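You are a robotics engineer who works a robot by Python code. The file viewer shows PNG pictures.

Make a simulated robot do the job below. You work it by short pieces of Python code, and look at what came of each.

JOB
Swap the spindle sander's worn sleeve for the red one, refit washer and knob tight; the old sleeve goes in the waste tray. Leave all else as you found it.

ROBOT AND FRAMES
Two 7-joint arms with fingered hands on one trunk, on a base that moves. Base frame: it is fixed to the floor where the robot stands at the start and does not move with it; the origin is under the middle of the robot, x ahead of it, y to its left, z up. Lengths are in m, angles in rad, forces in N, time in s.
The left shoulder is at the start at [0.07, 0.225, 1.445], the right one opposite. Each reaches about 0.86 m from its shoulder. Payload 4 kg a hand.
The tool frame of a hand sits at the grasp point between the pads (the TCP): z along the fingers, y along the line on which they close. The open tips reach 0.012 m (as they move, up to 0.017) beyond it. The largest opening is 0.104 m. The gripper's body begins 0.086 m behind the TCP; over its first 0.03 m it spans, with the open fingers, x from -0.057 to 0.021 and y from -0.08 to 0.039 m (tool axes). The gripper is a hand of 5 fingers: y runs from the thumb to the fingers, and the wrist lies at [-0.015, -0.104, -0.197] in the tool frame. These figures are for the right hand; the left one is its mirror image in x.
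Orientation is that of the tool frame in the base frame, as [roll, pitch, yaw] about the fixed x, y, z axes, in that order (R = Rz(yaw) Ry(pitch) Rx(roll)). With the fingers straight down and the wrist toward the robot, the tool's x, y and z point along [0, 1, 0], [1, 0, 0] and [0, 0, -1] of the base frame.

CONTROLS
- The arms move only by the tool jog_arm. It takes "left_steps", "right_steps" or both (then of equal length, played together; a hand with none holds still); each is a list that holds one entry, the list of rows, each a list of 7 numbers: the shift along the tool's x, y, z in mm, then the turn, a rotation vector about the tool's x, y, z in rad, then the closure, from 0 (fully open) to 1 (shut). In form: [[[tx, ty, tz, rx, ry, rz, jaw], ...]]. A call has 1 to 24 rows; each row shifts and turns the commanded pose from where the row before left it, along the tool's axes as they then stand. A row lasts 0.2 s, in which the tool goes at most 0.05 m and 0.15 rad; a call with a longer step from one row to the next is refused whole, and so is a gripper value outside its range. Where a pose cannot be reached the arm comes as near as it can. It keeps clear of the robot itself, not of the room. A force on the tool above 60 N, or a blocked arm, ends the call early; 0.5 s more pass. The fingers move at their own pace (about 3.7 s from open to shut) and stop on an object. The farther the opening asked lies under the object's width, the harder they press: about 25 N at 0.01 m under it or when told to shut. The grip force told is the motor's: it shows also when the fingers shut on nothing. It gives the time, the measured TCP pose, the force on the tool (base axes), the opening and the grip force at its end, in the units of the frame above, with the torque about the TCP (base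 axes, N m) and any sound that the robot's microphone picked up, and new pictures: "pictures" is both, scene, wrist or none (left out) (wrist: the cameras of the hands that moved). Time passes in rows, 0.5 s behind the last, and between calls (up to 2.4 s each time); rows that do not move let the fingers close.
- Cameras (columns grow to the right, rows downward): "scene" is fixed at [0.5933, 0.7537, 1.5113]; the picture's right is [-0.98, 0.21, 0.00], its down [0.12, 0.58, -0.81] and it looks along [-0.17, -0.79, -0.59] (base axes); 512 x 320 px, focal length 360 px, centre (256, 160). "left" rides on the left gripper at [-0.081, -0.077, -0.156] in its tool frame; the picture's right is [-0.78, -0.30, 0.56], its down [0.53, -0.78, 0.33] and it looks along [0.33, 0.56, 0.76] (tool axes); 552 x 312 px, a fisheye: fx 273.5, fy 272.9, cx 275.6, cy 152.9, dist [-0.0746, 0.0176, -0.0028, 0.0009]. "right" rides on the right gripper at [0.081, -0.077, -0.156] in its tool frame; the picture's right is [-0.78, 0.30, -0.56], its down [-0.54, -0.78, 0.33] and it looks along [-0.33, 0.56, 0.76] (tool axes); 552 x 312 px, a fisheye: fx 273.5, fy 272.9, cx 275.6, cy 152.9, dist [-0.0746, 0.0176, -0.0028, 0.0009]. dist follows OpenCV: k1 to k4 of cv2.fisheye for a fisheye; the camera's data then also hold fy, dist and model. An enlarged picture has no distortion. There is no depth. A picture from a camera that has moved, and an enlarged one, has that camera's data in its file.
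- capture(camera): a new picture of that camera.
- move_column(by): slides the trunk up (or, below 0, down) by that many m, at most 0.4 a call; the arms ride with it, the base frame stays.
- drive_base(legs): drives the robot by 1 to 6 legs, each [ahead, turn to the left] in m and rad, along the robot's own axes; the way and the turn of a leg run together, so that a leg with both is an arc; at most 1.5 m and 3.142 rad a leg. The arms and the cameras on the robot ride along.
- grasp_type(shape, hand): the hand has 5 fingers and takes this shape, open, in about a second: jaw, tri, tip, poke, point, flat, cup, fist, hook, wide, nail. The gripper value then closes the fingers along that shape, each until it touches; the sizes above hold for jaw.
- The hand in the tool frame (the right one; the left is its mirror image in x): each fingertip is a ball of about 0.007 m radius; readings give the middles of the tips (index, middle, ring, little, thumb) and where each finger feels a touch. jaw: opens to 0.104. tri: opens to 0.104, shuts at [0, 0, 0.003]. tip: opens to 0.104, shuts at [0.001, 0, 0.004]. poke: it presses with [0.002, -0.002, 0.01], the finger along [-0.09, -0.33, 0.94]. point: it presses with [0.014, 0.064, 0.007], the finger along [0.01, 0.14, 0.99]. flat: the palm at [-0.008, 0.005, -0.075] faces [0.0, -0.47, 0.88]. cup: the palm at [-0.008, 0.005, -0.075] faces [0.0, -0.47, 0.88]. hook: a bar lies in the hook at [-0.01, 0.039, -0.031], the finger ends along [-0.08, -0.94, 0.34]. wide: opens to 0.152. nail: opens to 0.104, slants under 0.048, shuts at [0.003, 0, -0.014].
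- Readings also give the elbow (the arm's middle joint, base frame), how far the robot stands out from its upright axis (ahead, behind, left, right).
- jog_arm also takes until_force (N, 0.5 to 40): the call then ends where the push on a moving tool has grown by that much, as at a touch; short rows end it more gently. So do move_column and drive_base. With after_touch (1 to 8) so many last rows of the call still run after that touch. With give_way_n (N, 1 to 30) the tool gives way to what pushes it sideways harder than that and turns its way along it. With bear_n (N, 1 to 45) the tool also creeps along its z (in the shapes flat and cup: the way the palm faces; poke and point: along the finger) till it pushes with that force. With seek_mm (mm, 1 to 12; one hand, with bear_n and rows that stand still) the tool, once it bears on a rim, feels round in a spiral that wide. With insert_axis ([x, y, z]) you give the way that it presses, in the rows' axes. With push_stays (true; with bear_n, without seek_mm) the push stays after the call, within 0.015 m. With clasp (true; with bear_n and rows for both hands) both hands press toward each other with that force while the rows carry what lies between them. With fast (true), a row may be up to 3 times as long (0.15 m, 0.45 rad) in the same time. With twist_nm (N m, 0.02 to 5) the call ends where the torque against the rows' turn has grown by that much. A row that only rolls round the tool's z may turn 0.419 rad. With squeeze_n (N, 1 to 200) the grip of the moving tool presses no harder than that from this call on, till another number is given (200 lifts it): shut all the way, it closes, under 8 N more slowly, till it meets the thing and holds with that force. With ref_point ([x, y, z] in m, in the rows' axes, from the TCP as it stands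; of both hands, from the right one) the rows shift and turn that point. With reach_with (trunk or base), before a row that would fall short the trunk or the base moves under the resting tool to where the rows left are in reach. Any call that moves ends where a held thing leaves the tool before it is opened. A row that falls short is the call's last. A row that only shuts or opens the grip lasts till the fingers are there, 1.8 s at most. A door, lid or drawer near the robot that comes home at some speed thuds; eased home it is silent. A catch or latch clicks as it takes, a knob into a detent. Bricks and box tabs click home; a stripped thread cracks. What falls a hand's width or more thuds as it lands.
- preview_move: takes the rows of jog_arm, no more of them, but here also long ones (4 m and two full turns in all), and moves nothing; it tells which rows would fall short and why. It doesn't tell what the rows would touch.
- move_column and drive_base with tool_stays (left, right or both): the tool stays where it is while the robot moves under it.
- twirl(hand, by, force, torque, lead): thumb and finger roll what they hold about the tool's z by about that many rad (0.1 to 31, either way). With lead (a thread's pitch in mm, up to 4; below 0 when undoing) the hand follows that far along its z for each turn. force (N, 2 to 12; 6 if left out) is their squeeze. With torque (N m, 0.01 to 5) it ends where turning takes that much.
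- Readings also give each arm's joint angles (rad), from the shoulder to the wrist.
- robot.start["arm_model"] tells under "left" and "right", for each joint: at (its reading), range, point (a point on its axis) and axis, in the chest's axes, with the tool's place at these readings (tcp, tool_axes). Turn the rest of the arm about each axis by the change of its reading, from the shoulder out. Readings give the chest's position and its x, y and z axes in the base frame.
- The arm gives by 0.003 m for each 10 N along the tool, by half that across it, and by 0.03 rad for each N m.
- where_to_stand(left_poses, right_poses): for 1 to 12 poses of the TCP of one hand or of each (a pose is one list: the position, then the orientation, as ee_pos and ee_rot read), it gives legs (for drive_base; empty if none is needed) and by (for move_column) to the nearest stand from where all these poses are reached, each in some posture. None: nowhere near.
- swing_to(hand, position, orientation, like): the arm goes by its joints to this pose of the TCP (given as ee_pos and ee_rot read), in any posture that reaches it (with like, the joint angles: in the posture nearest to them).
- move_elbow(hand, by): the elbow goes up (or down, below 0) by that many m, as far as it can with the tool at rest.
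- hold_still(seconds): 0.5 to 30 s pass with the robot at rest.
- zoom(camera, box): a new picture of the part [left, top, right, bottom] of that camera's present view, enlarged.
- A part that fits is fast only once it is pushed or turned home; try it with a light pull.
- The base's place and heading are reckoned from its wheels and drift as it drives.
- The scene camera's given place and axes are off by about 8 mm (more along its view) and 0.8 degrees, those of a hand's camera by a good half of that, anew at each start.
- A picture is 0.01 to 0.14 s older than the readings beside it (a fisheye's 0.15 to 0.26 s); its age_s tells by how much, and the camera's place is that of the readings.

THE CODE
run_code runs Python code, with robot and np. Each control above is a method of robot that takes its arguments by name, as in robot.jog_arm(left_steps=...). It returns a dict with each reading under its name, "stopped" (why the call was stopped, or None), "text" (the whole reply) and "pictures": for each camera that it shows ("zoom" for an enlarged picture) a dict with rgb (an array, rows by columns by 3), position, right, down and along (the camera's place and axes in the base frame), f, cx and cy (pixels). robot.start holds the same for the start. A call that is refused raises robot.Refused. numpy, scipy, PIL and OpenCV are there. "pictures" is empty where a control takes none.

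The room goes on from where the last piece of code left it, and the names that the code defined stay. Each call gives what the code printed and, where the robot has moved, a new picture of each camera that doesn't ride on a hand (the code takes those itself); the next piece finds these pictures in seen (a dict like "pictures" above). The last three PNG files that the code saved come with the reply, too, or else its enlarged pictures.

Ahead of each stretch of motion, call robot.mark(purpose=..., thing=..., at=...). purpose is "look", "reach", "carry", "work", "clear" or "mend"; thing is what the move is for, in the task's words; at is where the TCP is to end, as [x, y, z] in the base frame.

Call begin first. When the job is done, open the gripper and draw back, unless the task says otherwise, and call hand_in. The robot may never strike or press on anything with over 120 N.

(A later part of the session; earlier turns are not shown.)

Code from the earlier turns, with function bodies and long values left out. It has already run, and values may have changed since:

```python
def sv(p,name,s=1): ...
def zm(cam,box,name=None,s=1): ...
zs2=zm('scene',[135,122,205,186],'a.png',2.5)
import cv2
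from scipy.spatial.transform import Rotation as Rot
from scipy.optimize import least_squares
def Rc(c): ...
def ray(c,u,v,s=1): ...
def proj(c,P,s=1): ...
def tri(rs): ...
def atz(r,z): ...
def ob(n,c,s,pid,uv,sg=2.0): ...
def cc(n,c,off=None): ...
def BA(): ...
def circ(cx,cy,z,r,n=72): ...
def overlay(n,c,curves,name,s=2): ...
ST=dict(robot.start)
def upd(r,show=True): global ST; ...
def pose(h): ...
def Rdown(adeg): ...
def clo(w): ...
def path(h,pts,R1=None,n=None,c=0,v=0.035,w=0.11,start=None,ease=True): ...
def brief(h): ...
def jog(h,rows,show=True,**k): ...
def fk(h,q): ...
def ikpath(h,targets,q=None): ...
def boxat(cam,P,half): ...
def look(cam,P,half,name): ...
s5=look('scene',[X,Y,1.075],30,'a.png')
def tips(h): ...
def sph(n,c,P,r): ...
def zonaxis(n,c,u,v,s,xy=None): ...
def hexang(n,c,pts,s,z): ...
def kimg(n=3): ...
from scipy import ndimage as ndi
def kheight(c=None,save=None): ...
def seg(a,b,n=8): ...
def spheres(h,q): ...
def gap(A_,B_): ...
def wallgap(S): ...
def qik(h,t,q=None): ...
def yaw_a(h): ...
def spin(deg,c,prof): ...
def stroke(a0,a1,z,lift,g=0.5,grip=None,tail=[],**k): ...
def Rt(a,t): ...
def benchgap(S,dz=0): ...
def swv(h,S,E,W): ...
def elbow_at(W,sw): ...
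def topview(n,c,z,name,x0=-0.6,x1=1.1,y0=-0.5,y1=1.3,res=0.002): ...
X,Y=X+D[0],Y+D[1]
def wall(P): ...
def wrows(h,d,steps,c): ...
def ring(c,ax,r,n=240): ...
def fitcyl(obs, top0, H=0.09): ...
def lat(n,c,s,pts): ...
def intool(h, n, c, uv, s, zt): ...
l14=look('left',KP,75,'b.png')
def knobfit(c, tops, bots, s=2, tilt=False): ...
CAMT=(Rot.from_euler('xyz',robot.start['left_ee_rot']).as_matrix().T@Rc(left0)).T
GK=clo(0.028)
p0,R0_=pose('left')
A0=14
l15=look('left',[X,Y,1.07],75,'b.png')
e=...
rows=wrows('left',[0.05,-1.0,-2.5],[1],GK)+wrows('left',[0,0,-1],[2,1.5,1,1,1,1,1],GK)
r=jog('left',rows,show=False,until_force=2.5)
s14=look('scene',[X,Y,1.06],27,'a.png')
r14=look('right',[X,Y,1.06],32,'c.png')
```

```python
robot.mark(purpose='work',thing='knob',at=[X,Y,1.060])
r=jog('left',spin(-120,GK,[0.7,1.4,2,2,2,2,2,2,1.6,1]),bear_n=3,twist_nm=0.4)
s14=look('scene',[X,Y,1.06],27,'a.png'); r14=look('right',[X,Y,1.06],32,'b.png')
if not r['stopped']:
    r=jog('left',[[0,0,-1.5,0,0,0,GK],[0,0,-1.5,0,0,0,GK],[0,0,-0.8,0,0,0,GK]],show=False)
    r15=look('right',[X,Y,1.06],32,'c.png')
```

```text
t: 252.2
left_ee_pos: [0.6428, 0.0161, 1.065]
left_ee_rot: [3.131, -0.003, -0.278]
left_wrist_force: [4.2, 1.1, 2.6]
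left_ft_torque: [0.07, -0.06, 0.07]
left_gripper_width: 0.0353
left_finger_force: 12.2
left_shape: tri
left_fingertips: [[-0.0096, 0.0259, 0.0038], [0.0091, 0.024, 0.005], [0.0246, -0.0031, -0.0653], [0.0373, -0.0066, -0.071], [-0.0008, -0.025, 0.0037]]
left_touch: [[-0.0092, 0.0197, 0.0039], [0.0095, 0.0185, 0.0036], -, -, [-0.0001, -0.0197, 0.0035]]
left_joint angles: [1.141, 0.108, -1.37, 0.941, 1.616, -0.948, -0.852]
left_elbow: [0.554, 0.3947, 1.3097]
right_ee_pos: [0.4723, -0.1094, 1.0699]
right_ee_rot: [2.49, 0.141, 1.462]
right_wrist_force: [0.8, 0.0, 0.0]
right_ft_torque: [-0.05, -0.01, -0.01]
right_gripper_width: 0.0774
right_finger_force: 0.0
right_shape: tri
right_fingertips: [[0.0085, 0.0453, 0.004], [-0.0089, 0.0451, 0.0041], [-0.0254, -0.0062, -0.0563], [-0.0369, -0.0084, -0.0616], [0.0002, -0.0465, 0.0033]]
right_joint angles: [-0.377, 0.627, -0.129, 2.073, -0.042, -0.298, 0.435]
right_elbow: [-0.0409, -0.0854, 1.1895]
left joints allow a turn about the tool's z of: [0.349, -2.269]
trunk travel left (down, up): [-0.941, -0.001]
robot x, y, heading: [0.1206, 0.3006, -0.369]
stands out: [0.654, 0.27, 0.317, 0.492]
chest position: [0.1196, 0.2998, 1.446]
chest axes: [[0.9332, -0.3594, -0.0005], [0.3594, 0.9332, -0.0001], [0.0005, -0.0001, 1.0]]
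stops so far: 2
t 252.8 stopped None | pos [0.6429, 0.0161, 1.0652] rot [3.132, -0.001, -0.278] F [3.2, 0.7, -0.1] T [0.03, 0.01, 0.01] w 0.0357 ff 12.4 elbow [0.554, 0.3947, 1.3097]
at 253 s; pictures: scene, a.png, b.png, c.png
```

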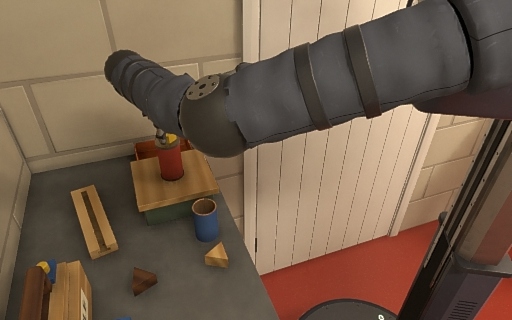

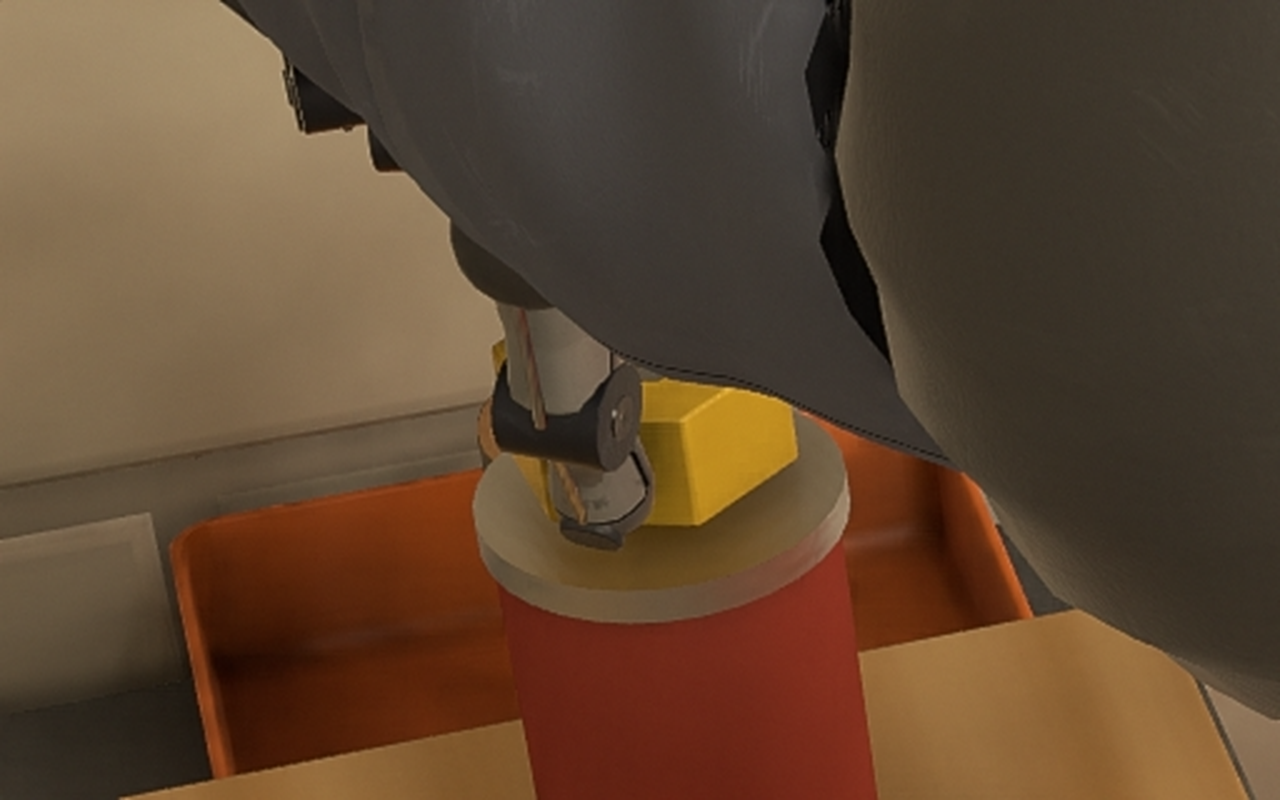

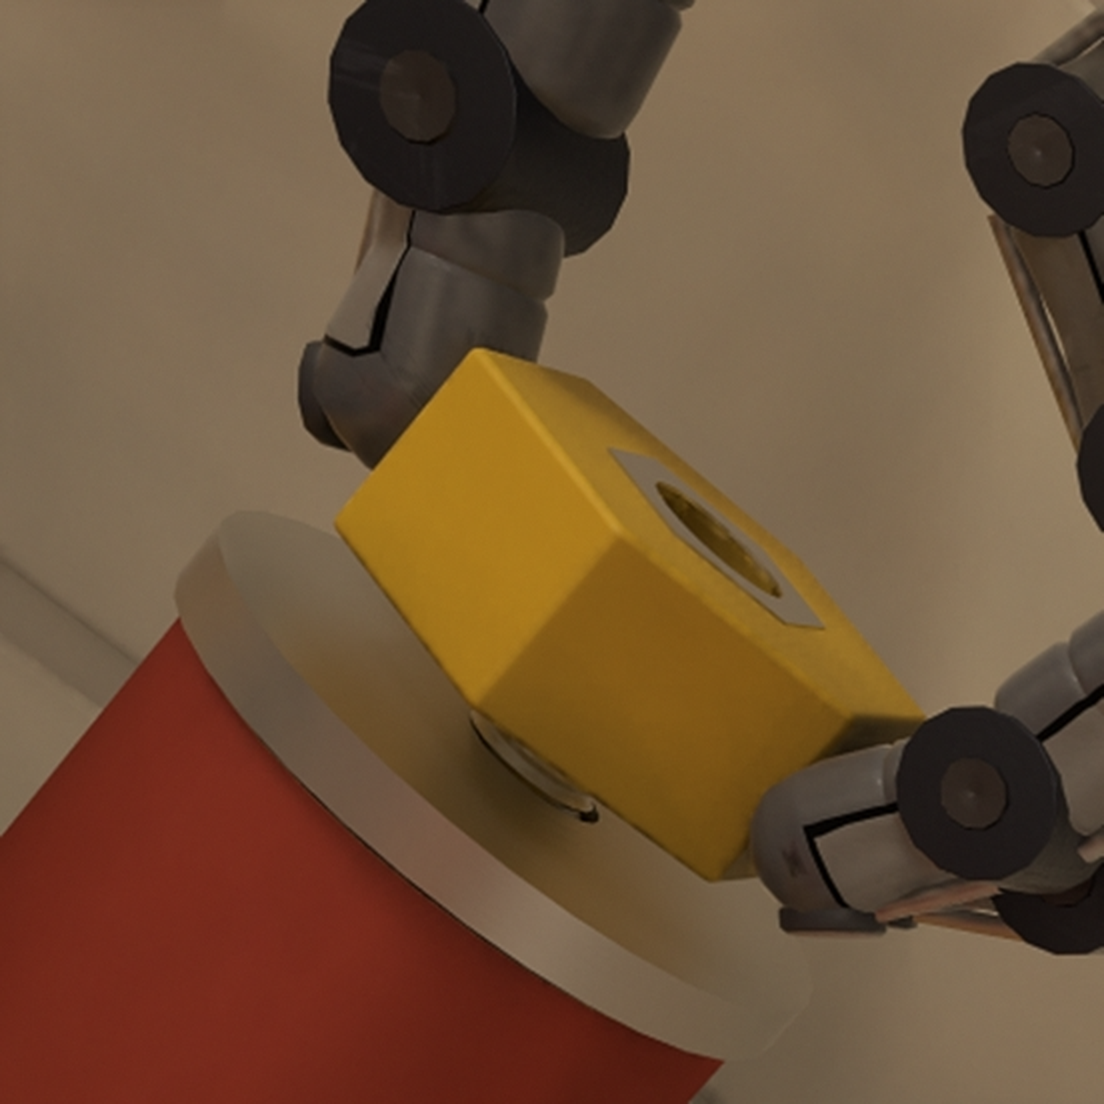

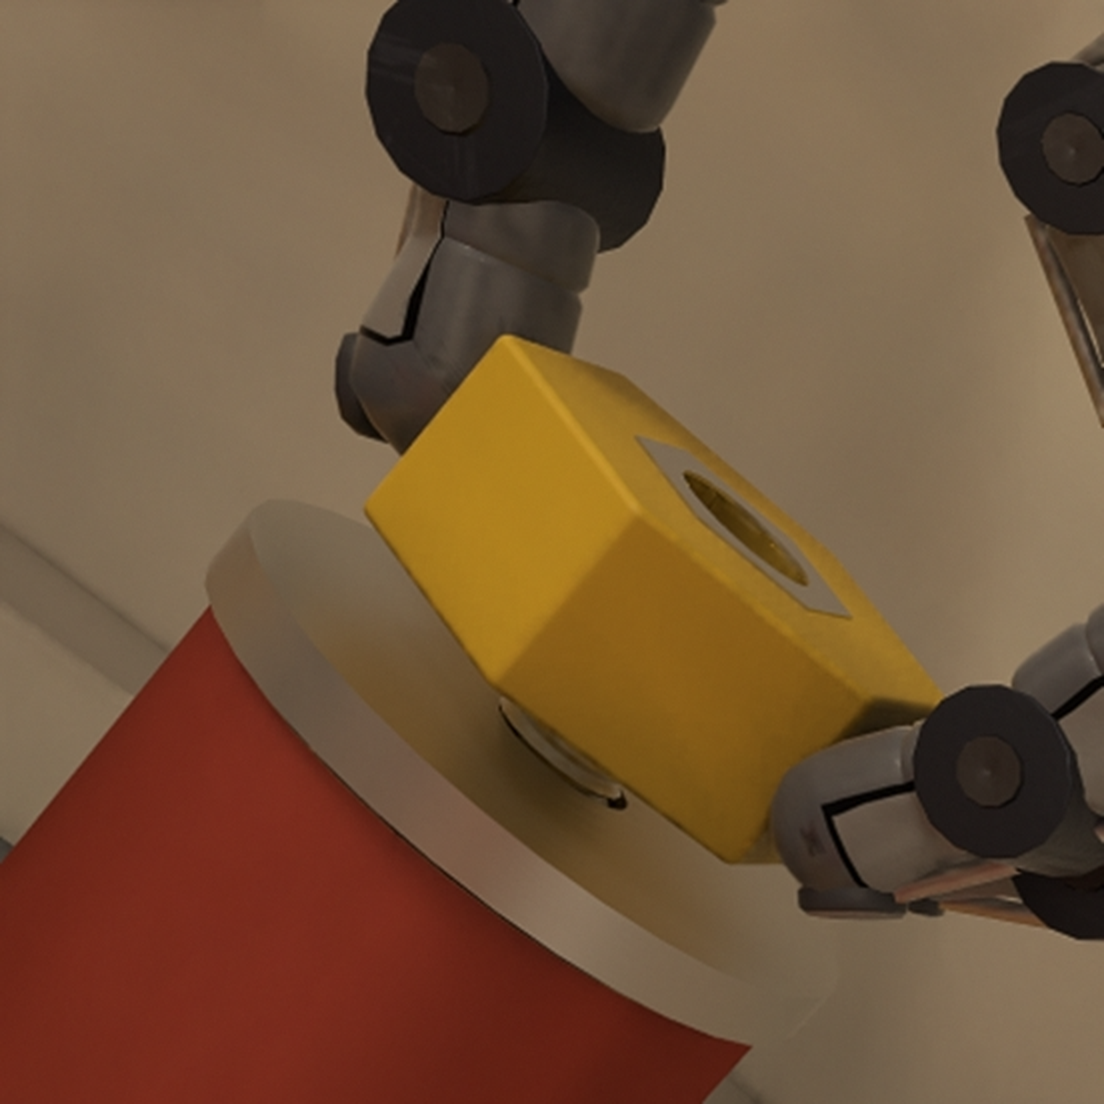

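```python
_,RB=boxat('right',np.array([X,Y,1.056]),32)
def rgauge(save=None):
    c=zm('right',RB); im=np.asarray(c['rgb'],float); im=ndi.gaussian_filter(im,(0.8,0.8,0))
    if save: sv(c,save,2)
    k=cc('right',c); o=k['position']; v=np.array([X,Y])-o[:2]; v/=np.linalg.norm(v); n=np.array([-v[1],v[0]])
    zs_=np.arange(1.02,1.09,0.00005); res=[]
    for l in np.linspace(-0.008,0.002,6):
        P=np.stack([X+n[0]*l+0*zs_,Y+n[1]*l+0*zs_,zs_],1); uv=proj(k,P)-0.5
        col=np.stack([ndi.map_coordinates(im[...,j],[uv[:,1],uv[:,0]],order=1) for j in range(3)],1)
        red=(col[:,1]/(col[:,0]+1)<0.45)&(col[:,0]>50); zr=zs_[np.where(red&(zs_<1.04))[0].max()]
        yel=(col[:,2]/(col[:,0]+1)<0.36)&(col[:,1]/(col[:,0]+1)>0.55)
        i=np.searchsorted(zs_,zr+0.024)
        while i<len(zs_)-1 and yel[i]: i+=1
        res.append(zs_[i]-zr)
    return round(1000*float(np.median(res)),2)
OPEN=clo(0.053); A1=A0-120
def rewind(z,a0,dxy=(0,0),grip=None):
    a=yaw_a('left'); p,R=pose('left')
    d=R.T@np.array([dxy[0],dxy[1],z]); rv=0.5*Rot.from_matrix(R.T@Rdown(a)).as_rotvec()
    n=int(np.ceil((a0-a-7)/20)); prof=[1.1]*(n-1)+[0.7]
    return [[0,0,0,0,0,0,OPEN],[float(v) for v in d]+[float(rv[0]),float(rv[1]),float(-np.radians(7)),OPEN]]+spin(a0-a-7,OPEN,prof)+[[0,0,0,0,0,0,GK if grip is None else grip]]
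g=rgauge(); print('gauge',g); NT=1; kz=1.0715
for i in range(4):
    p,_=pose('left'); F=np.array(ST['left_wrist_force'])
    dxy=np.clip(0.15*F[:2],-0.7,0.7); dz=np.clip(0.5*1000*(kz-0.0062-p[2]),-1.2,1.2)
    t=spin(-120,GK,[1,1.9,2.2,2.2,2.2,2.2,1.8,0.95]); t[-1][2]=0.58
    r=jog('left',rewind(dz,A0,dxy)+t,show=False); NT+=1; kz-=0.000583
    g2=rgauge('b.png'); print(NT,'gauge',g2)
    if r['stopped'] or abs(ST['left_ft_torque'][2])>0.25 or abs(g-g2-0.58)>0.4: break
    g=g2
l15=look('left',[X,Y,1.06],75,'a.png')
```

```text
gauge 40.58
t 258.5 stopped None | pos [0.6419, 0.0174, 1.0671] rot [3.139, 0.002, -0.278] F [1.6, -0.7, 0.0] T [0.02, -0.03, 0.05] w 0.0369 ff 12.0 elbow [0.5569, 0.3899, 1.3247]
2 gauge 40.1
t 264.5 stopped None | pos [0.6419, 0.0174, 1.0647] rot [-3.139, -0.001, -0.278] F [2.6, 0.7, -0.3] T [0.0, 0.0, 0.06] w 0.036 ff 11.5 elbow [0.5609, 0.3892, 1.3335]
3 gauge 39.43
t 270.4 stopped None | pos [0.6412, 0.0165, 1.0632] rot [-3.139, -0.003, -0.28] F [0.6, 1.2, -0.2] T [-0.01, 0.04, 0.0] w 0.0366 ff 12.4 elbow [0.5591, 0.3903, 1.3312]
4 gauge 38.75
t 276.6 stopped None | pos [0.6413, 0.0168, 1.0629] rot [-3.14, 0.0, -0.28] F [0.0, -0.4, -0.7] T [-0.06, 0.01, 0.06] w 0.0355 ff 12.0 elbow [0.5589, 0.3865, 1.3315]
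5 gauge 38.18
at 277 s; pictures: scene, b.png, a.png
```

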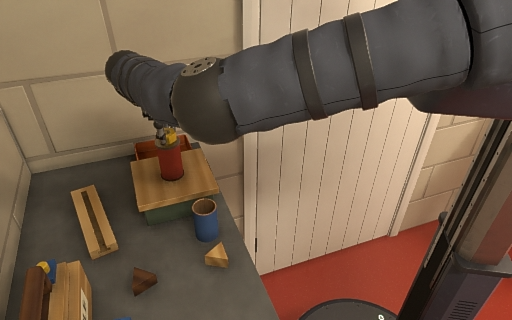

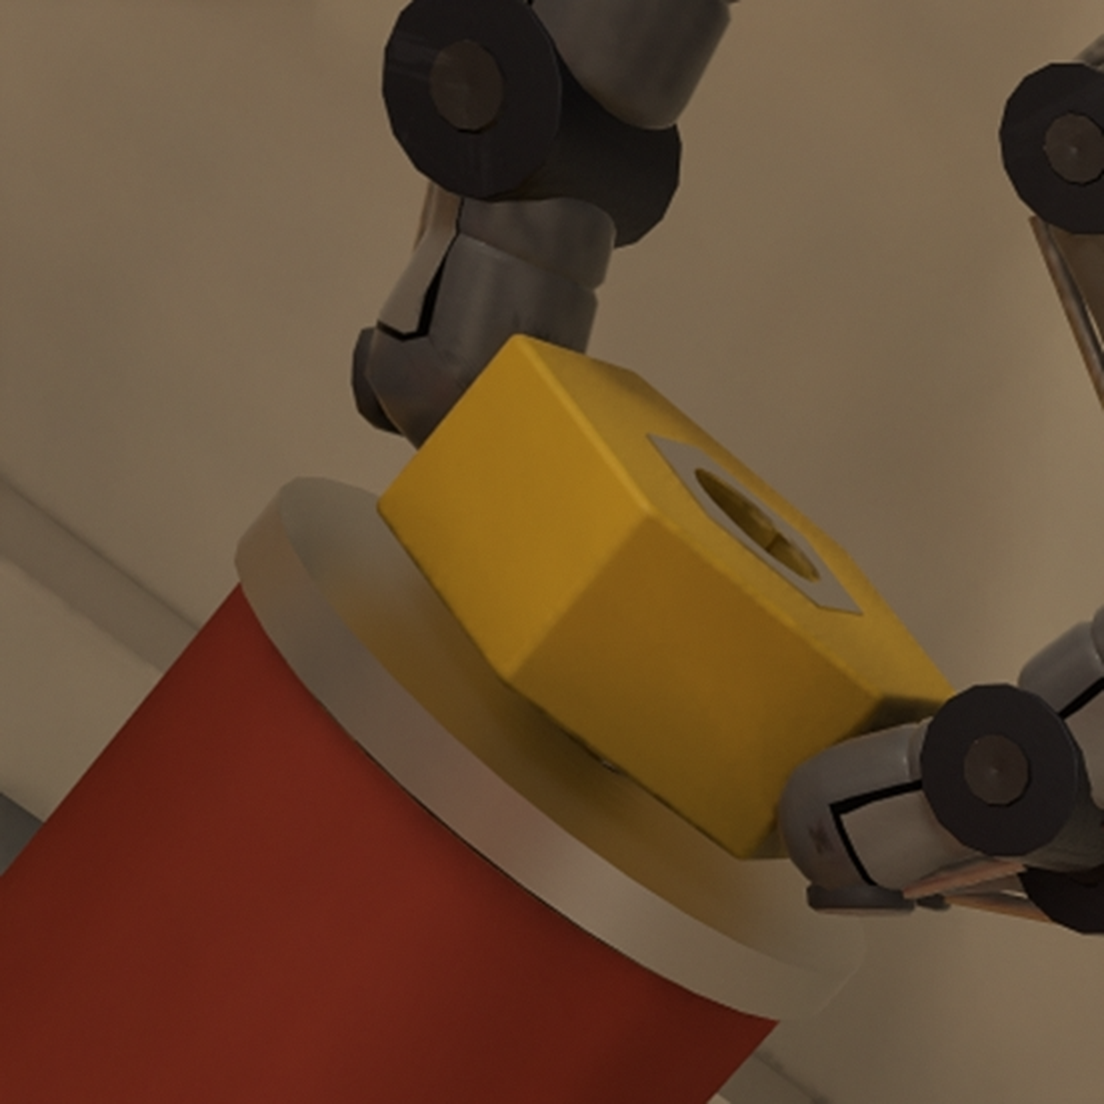

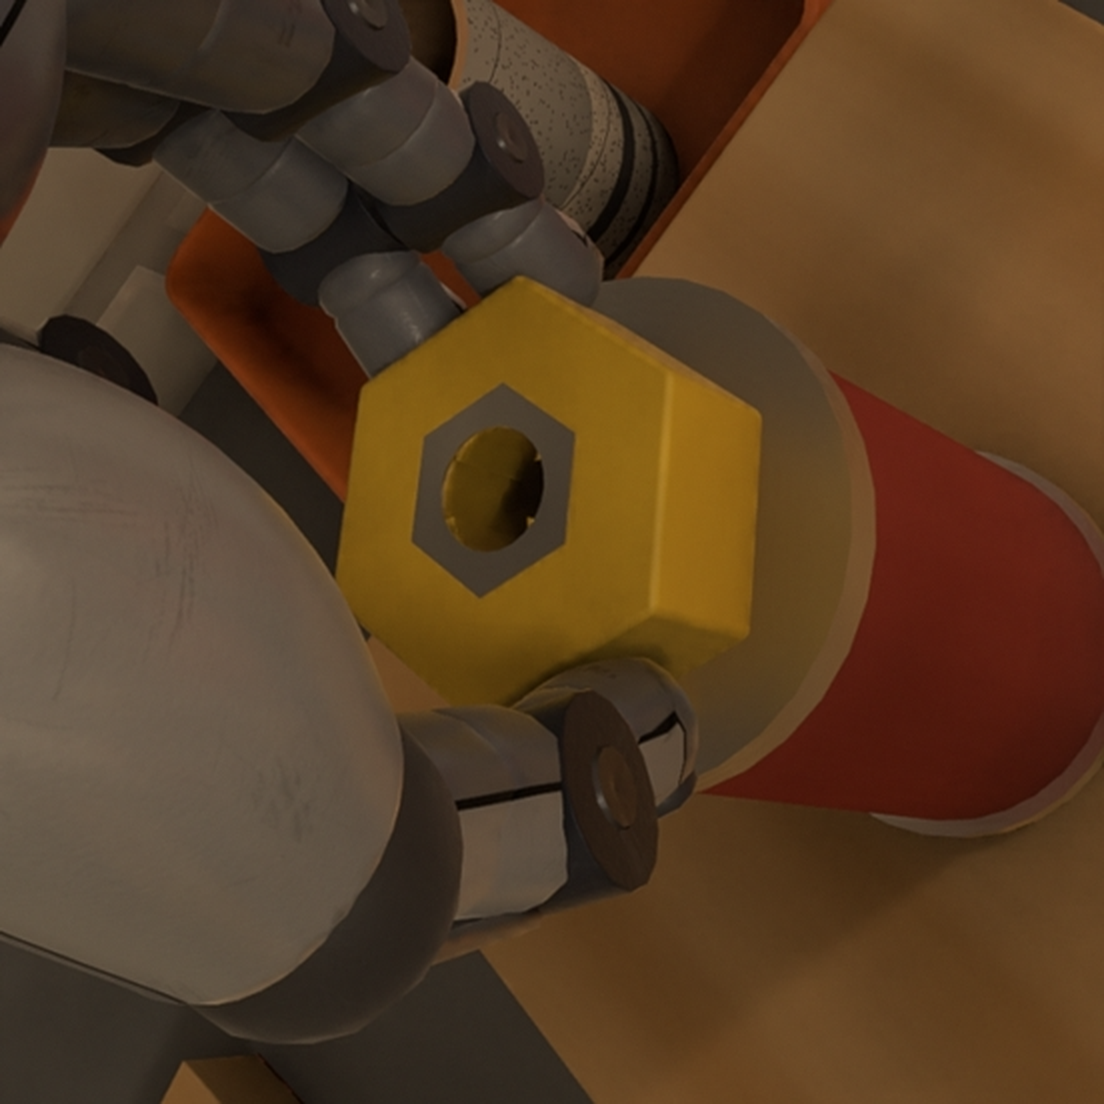

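```python
ok=True
for i in range(5):
    p,_=pose('left'); F=np.array(ST['left_wrist_force'])
    dxy=np.clip(0.12*F[:2],-0.5,0.5); dz=np.clip(0.5*1000*(kz-0.0052-p[2]),-1.2,1.2)
    t=spin(-120,GK,[1,1.9,2.2,2.2,2.2,2.2,1.8,0.95]); t[-1][2]=0.58
    r=jog('left',rewind(dz,A0,dxy)+t,show=False); NT+=1; kz-=0.000583
    g2=rgauge('b.png'); print(NT,'gauge',g2)
    if r['stopped'] or abs(ST['left_ft_torque'][2])>0.2 or abs(g-g2-0.58)>0.4: ok=False; break
    g=g2
while ok and NT<13:
    p,_=pose('left'); F=np.array(ST['left_wrist_force'])
    dxy=np.clip(0.12*F[:2],-0.5,0.5); dz=np.clip(0.5*1000*(kz-0.0048-p[2]),-1.2,1.2)
    GT=clo(0.022)
    r=jog('left',rewind(dz,A0,dxy,GT),show=False,squeeze_n=22)
    t=spin(-120,GT,[1,1.6,1.8,1.8,1.8,1.8,1.8,1.8,1.5,1]); t[0][2]=0.3; t[-1][2]=0.28
    r=jog('left',t,show=False,twist_nm=0.35); NT+=1; kz-=0.000583
    g2=rgauge('b.png'); print(NT,'gauge',g2,'a',yaw_a('left'))
    if r['stopped'] or abs(ST['left_ft_torque'][2])>0.15 or abs(g-g2-0.58)>0.4: break
    g=g2
print(r['text'])
l15=look('left',[X,Y,1.06],75,'a.png')
```

```text
t 282.4 stopped None | pos [0.6415, 0.0166, 1.0634] rot [3.138, 0.002, -0.28] F [2.0, -1.1, -0.3] T [0.03, -0.01, 0.01] w 0.036 ff 11.6 elbow [0.5601, 0.3896, 1.3292]
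6 gauge 37.5
t 288.2 stopped None | pos [0.6419, 0.018, 1.0628] rot [3.14, 0.0, -0.279] F [1.7, -2.4, -0.3] T [0.04, -0.05, 0.05] w 0.0351 ff 11.7 elbow [0.5588, 0.3896, 1.3299]
7 gauge 36.93
t 294.0 stopped None | pos [0.6418, 0.018, 1.0624] rot [3.139, -0.003, -0.277] F [0.4, 0.4, -0.8] T [0.03, -0.01, 0.03] w 0.0365 ff 11.9 elbow [0.5593, 0.3883, 1.3297]
8 gauge 36.25
t 299.7 stopped None | pos [0.6425, 0.0174, 1.0637] rot [-3.138, 0.002, -0.276] F [-1.0, 1.0, 0.2] T [-0.02, 0.04, 0.02] w 0.0346 ff 12.0 elbow [0.559, 0.3897, 1.3256]
9 gauge 35.7
t 305.4 stopped None | pos [0.6422, 0.0174, 1.0591] rot [3.138, 0.001, -0.282] F [1.0, -2.3, 0.5] T [-0.01, -0.04, 0.05] w 0.0348 ff 12.5 elbow [0.5571, 0.3878, 1.3243]
10 gauge 35.15
t 310.3 stopped None | pos [0.6438, 0.0179, 1.0597] rot [-3.138, -0.009, 1.818] F [0.6, 1.1, -0.7] T [0.01, 0.01, 0.02] w 0.0307 ff 21.4 elbow [0.5131, 0.3096, 1.3142]
t 312.8 stopped None | pos [0.6422, 0.0158, 1.0597] rot [-3.141, -0.003, -0.275] F [0.8, -2.8, 0.4] T [-0.05, -0.02, 0.07] w 0.0303 ff 21.6 elbow [0.5568, 0.3902, 1.3246]
11 gauge 34.7 a -105.7562374965903
t 317.1 stopped None | pos [0.6428, 0.0162, 1.0617] rot [-3.142, 0.0, 1.81] F [0.9, 1.7, 0.0] T [0.0, -0.02, 0.0] w 0.0316 ff 22.4 elbow [0.509, 0.3134, 1.3056]
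t 319.6 stopped None | pos [0.6417, 0.0164, 1.061] rot [-3.14, 0.003, -0.287] F [-2.3, -1.6, 0.3] T [0.03, 0.01, 0.04] w 0.0313 ff 21.9 elbow [0.5582, 0.3832, 1.3264]
12 gauge 33.98 a -106.4441624770622
t 323.9 stopped None | pos [0.6438, 0.0169, 1.0611] rot [3.139, 0.001, 1.822] F [0.7, 0.4, -0.4] T [-0.02, 0.02, 0.07] w 0.0315 ff 22.0 elbow [0.511, 0.3114, 1.314]
t 326.2 stopped stopped in row 8 (left hand): the torque grew by the amount asked; the commanded pose is now the measured one | pos [0.6401, 0.0151, 1.0603] rot [3.138, -0.001, 0.404] F [-2.9, -0.6, -0.5] T [-0.01, -0.04, 0.36] w 0.0292 ff 20.6 elbow [0.5679, 0.4131, 1.3394]
13 gauge 33.78 a -66.852710921454
t: 326.2
left_ee_pos: [0.6401, 0.0151, 1.0603]
left_ee_rot: [3.138, -0.001, 0.404]
left_wrist_force: [-2.9, -0.6, -0.5]
left_ft_torque: [-0.01, -0.04, 0.36]
left_gripper_width: 0.0292
left_finger_force: 20.6
left_shape: tri
left_fingertips: [[-0.0084, 0.0195, 0.0036], [0.0108, 0.0219, 0.0051], [0.025, -0.0038, -0.0657], [0.0366, -0.0045, -0.0698], [-0.005, -0.0238, 0.0028]]
left_touch: [[-0.0074, 0.0153, 0.004], [0.0092, 0.0195, 0.0039], -, -, [-0.0023, -0.0195, 0.0032]]
left_joint angles: [1.246, 0.19, -1.679, 1.265, 1.011, -0.719, 0.492]
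left_elbow: [0.5679, 0.4131, 1.3394]
right_ee_pos: [0.4712, -0.109, 1.0695]
right_ee_rot: [2.487, 0.138, 1.464]
right_wrist_force: [0.0, 0.5, 0.0]
right_ft_torque: [0.04, -0.01, 0.01]
right_gripper_width: 0.0774
right_finger_force: 0.1
right_shape: tri
right_fingertips: [[0.0085, 0.0453, 0.004], [-0.0089, 0.0451, 0.0041], [-0.0254, -0.0062, -0.0563], [-0.0369, -0.0084, -0.0616], [0.0002, -0.0465, 0.0033]]
right_joint angles: [-0.377, 0.625, -0.131, 2.07, -0.042, -0.297, 0.435]
right_elbow: [-0.0408, -0.0866, 1.1862]
left joints allow a turn about the tool's z of: [1.047, -1.745]
trunk travel left (down, up): [-0.941, -0.001]
robot x, y, heading: [0.1206, 0.3006, -0.369]
stands out: [0.649, 0.27, 0.337, 0.493]
chest position: [0.1173, 0.3002, 1.4454]
chest axes: [[0.9331, -0.3596, 0.0005], [0.3596, 0.9331, 0.0005], [-0.0006, -0.0003, 1.0]]
stops so far: 2
stopped in row 8 (left hand): the torque grew by the amount asked; the commanded pose is now the measured one
at 326 s; pictures: scene, b.png, a.png
```

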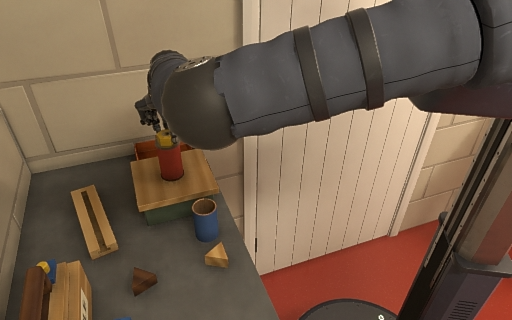

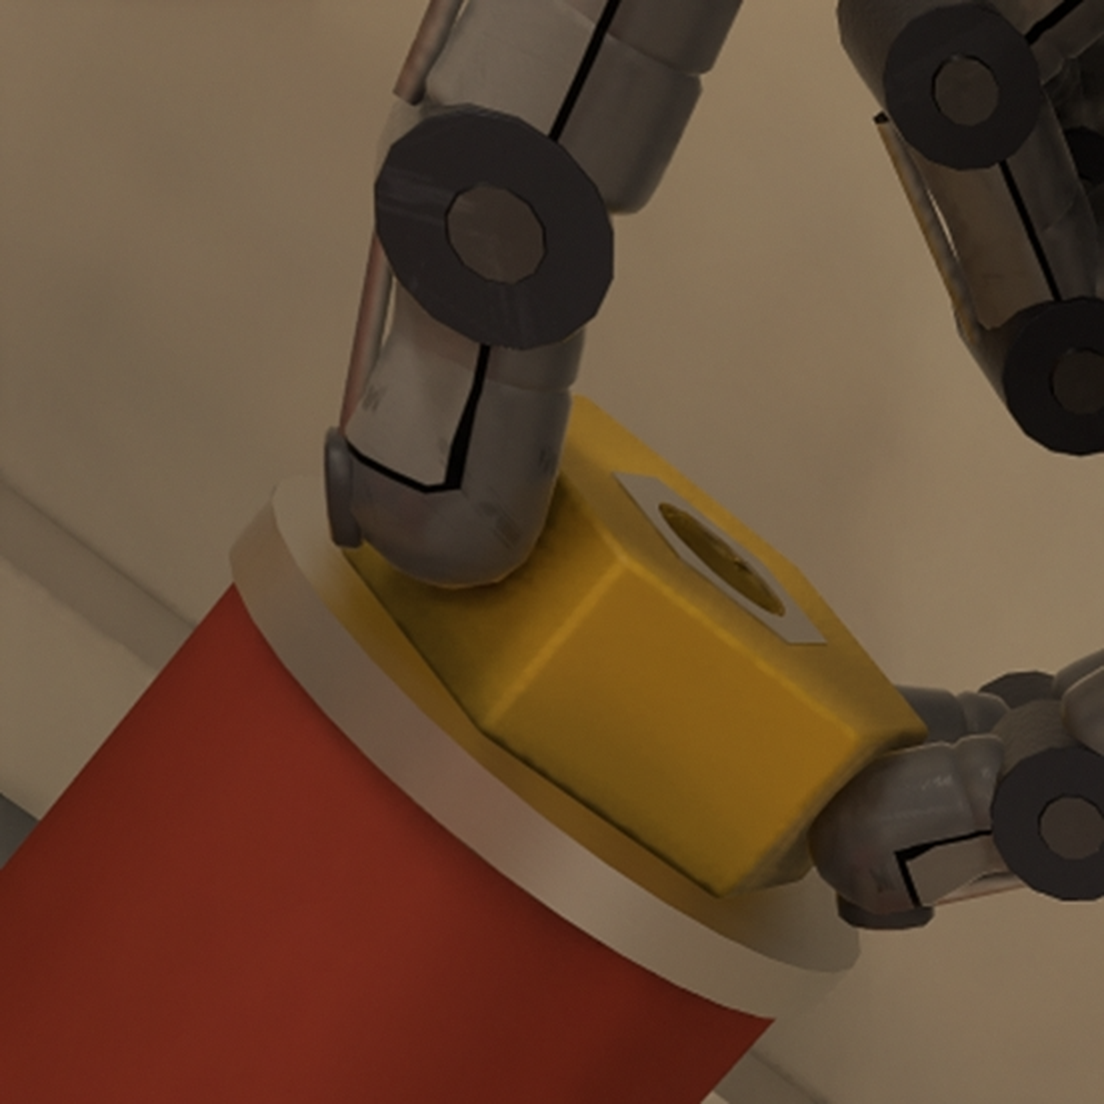

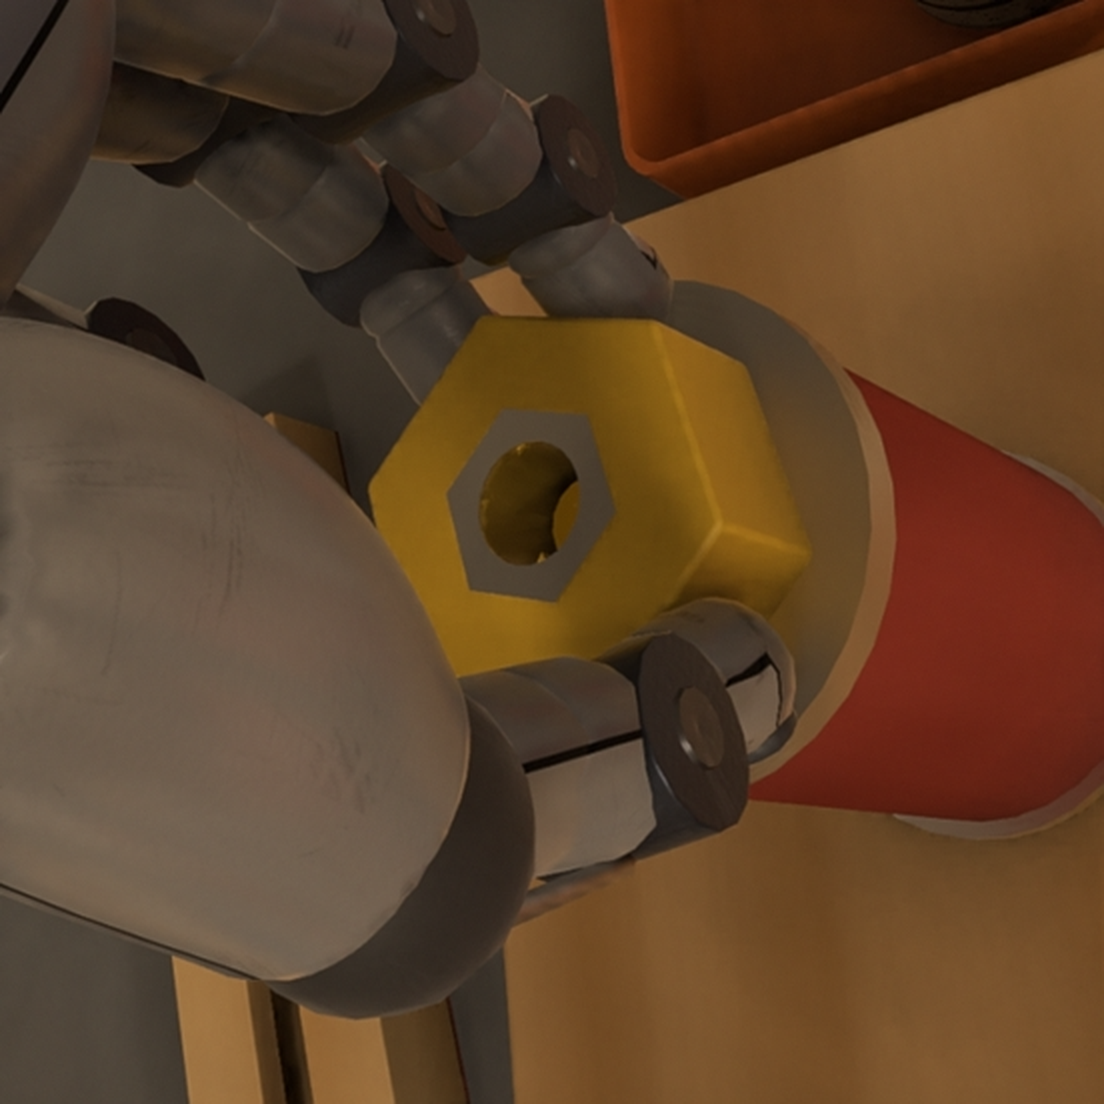

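```python
def hexang2(n,c,pts,s,z):
    P=np.array([atz(ray(cc(n,c),*p,s),z) for p in pts]); d=np.diff(P,axis=0); a=np.degrees(np.arctan2(d[:,1],d[:,0])); return (a+30)%60-30
print('corner angle now',hexang2('left',l15,[(368,488),(481,316),(655,320),(722,524)],2,1.065),'at start 8.5')
k1=kimg(4); print(kheight(k1,save='a.png'))
print('start',kheight(s5), kheight(zs2))
k2=zm('scene',[135,122,205,186],'b.png',2.5)
print(kheight(k2))
```

```text
corner angle now [-9.0094 -8.9683 -9.5673] at start 8.5
None
start (array([0.6425, 0.0181, 1.0655]), 1004.5) (array([0.6426, 0.0181, 1.0654]), 881.0)
None
at 326 s; pictures: a.png, b.png
```

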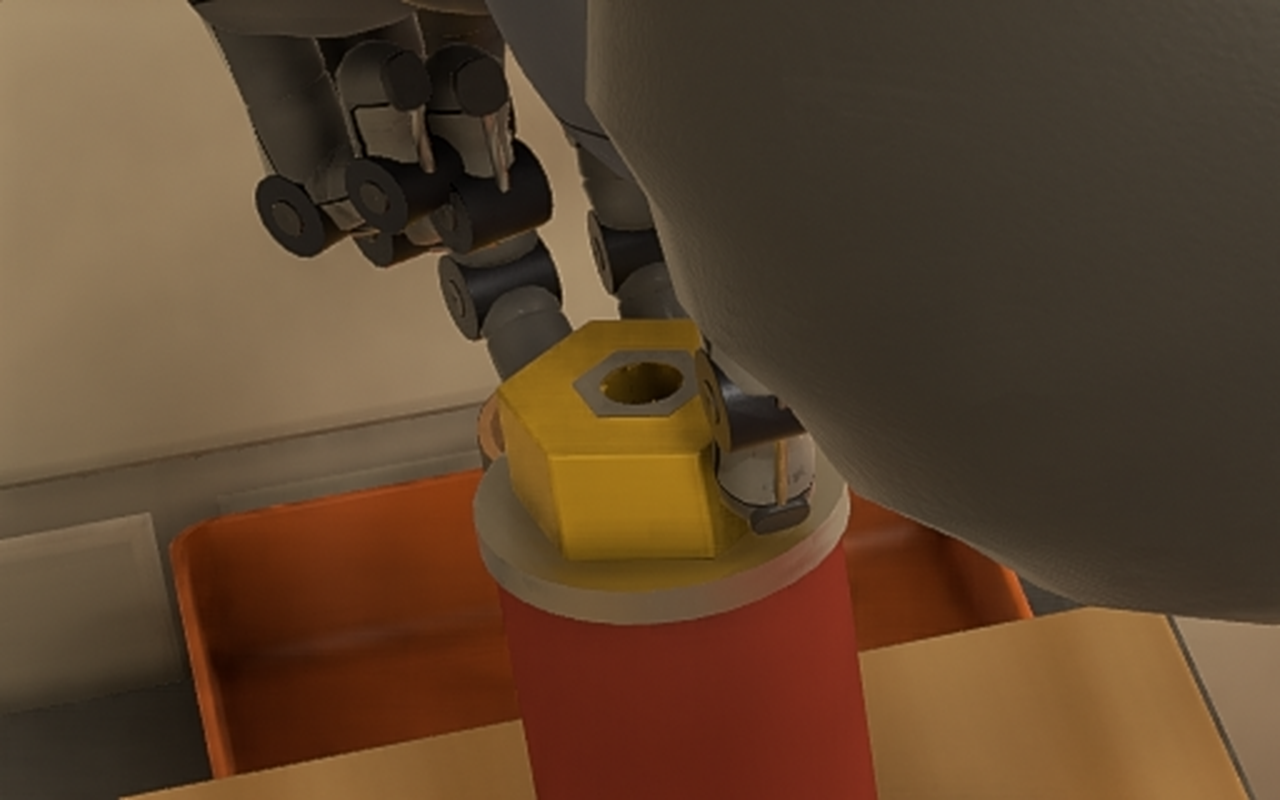

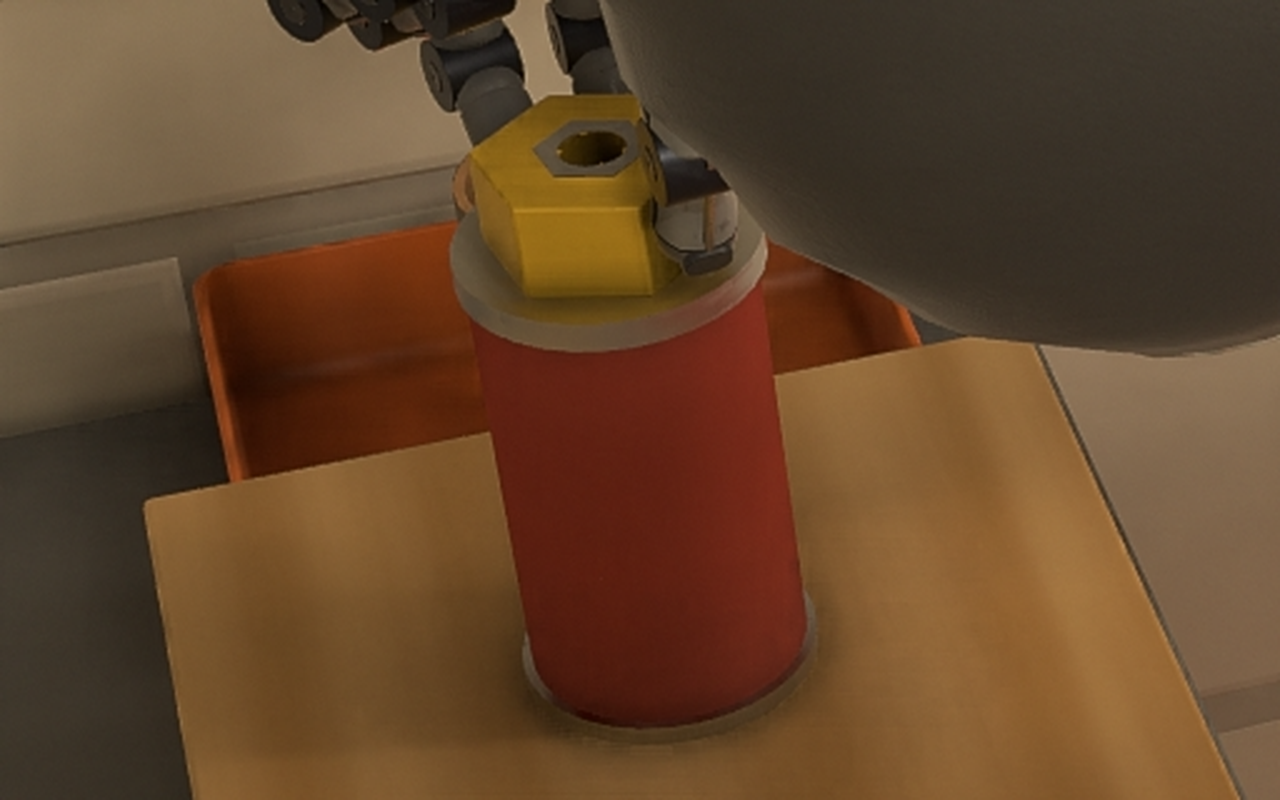

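```python
def holec(c,u0,v0):
    im=np.asarray(c['rgb'],float); s=ndi.gaussian_filter(im[...,2],0.5); pts=[]
    for t in np.linspace(0,2*np.pi,60,endpoint=False):
        rr=np.linspace(0.7,1.3,61); u=u0/2.5+14*rr*np.cos(t); v=v0/2.5+7.3*rr*np.sin(t)-0.1*14*rr*np.cos(t)
        pr=ndi.map_coordinates(s,[v-.5,u-.5],order=3); th=(pr[:6].mean()+pr[-6:].mean())/2; i=np.where(pr<th)[0].max(); pts.append((u[i],v[i]))
    return cv2.fitEllipse(np.array(pts,np.float32))[0]
h0=holec(zs2,592,147); h1=holec(k2,592,147); print(h0,h1,'dz mm',1000*(zonaxis('scene',k2,*h1,1)[2]-zonaxis('scene',zs2,*h0,1)[2]))
robot.mark(purpose='work',thing='knob',at=[X,Y,1.060])
GF=clo(0.015)
r=jog('left',[[0,0,0,0,0,0,GF]]+[[0,0,0,0,0,0.05,GF] for _ in range(4)],show=False,twist_nm=0.22,squeeze_n=30); print(r.get('left_touch'),[l for l in r['text'].split('\n') if not l.startswith(('left','right','chest','t:'))])
l16=look('left',[X,Y,1.06],75,'a.png'); k3=zm('scene',[135,122,205,186],'b.png',2.5); print(rgauge('c.png'))
```

```text
(236.667236328125, 58.89824295043945) (236.68231201171875, 59.434051513671875) dz mm -0.2884150893913695
t 327.6 stopped stopped in row 3 (left hand): the torque grew by the amount asked; the commanded pose is now the measured one | pos [0.6386, 0.0148, 1.0597] rot [3.136, 0.004, 0.367] F [-4.0, 1.0, 0.1] T [0.0, -0.03, 0.58] w 0.0283 ff 25.0 elbow [0.5707, 0.4149, 1.3394]
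[[-0.0068, 0.0145, 0.0026], [0.0076, 0.0194, 0.0041], None, None, [-0.002, -0.0195, 0.0027]] ['trunk travel left (down, up): [-0.941, -0.001]', 'robot x, y, heading: [0.1206, 0.3006, -0.369]', 'stands out: [0.649, 0.27, 0.338, 0.492]', 'stops so far: 2', 'stopped in row 3 (left hand): the torque grew by the amount asked; the commanded pose is now the measured one']
33.63
at 328 s; pictures: scene, a.png, b.png, c.png
```

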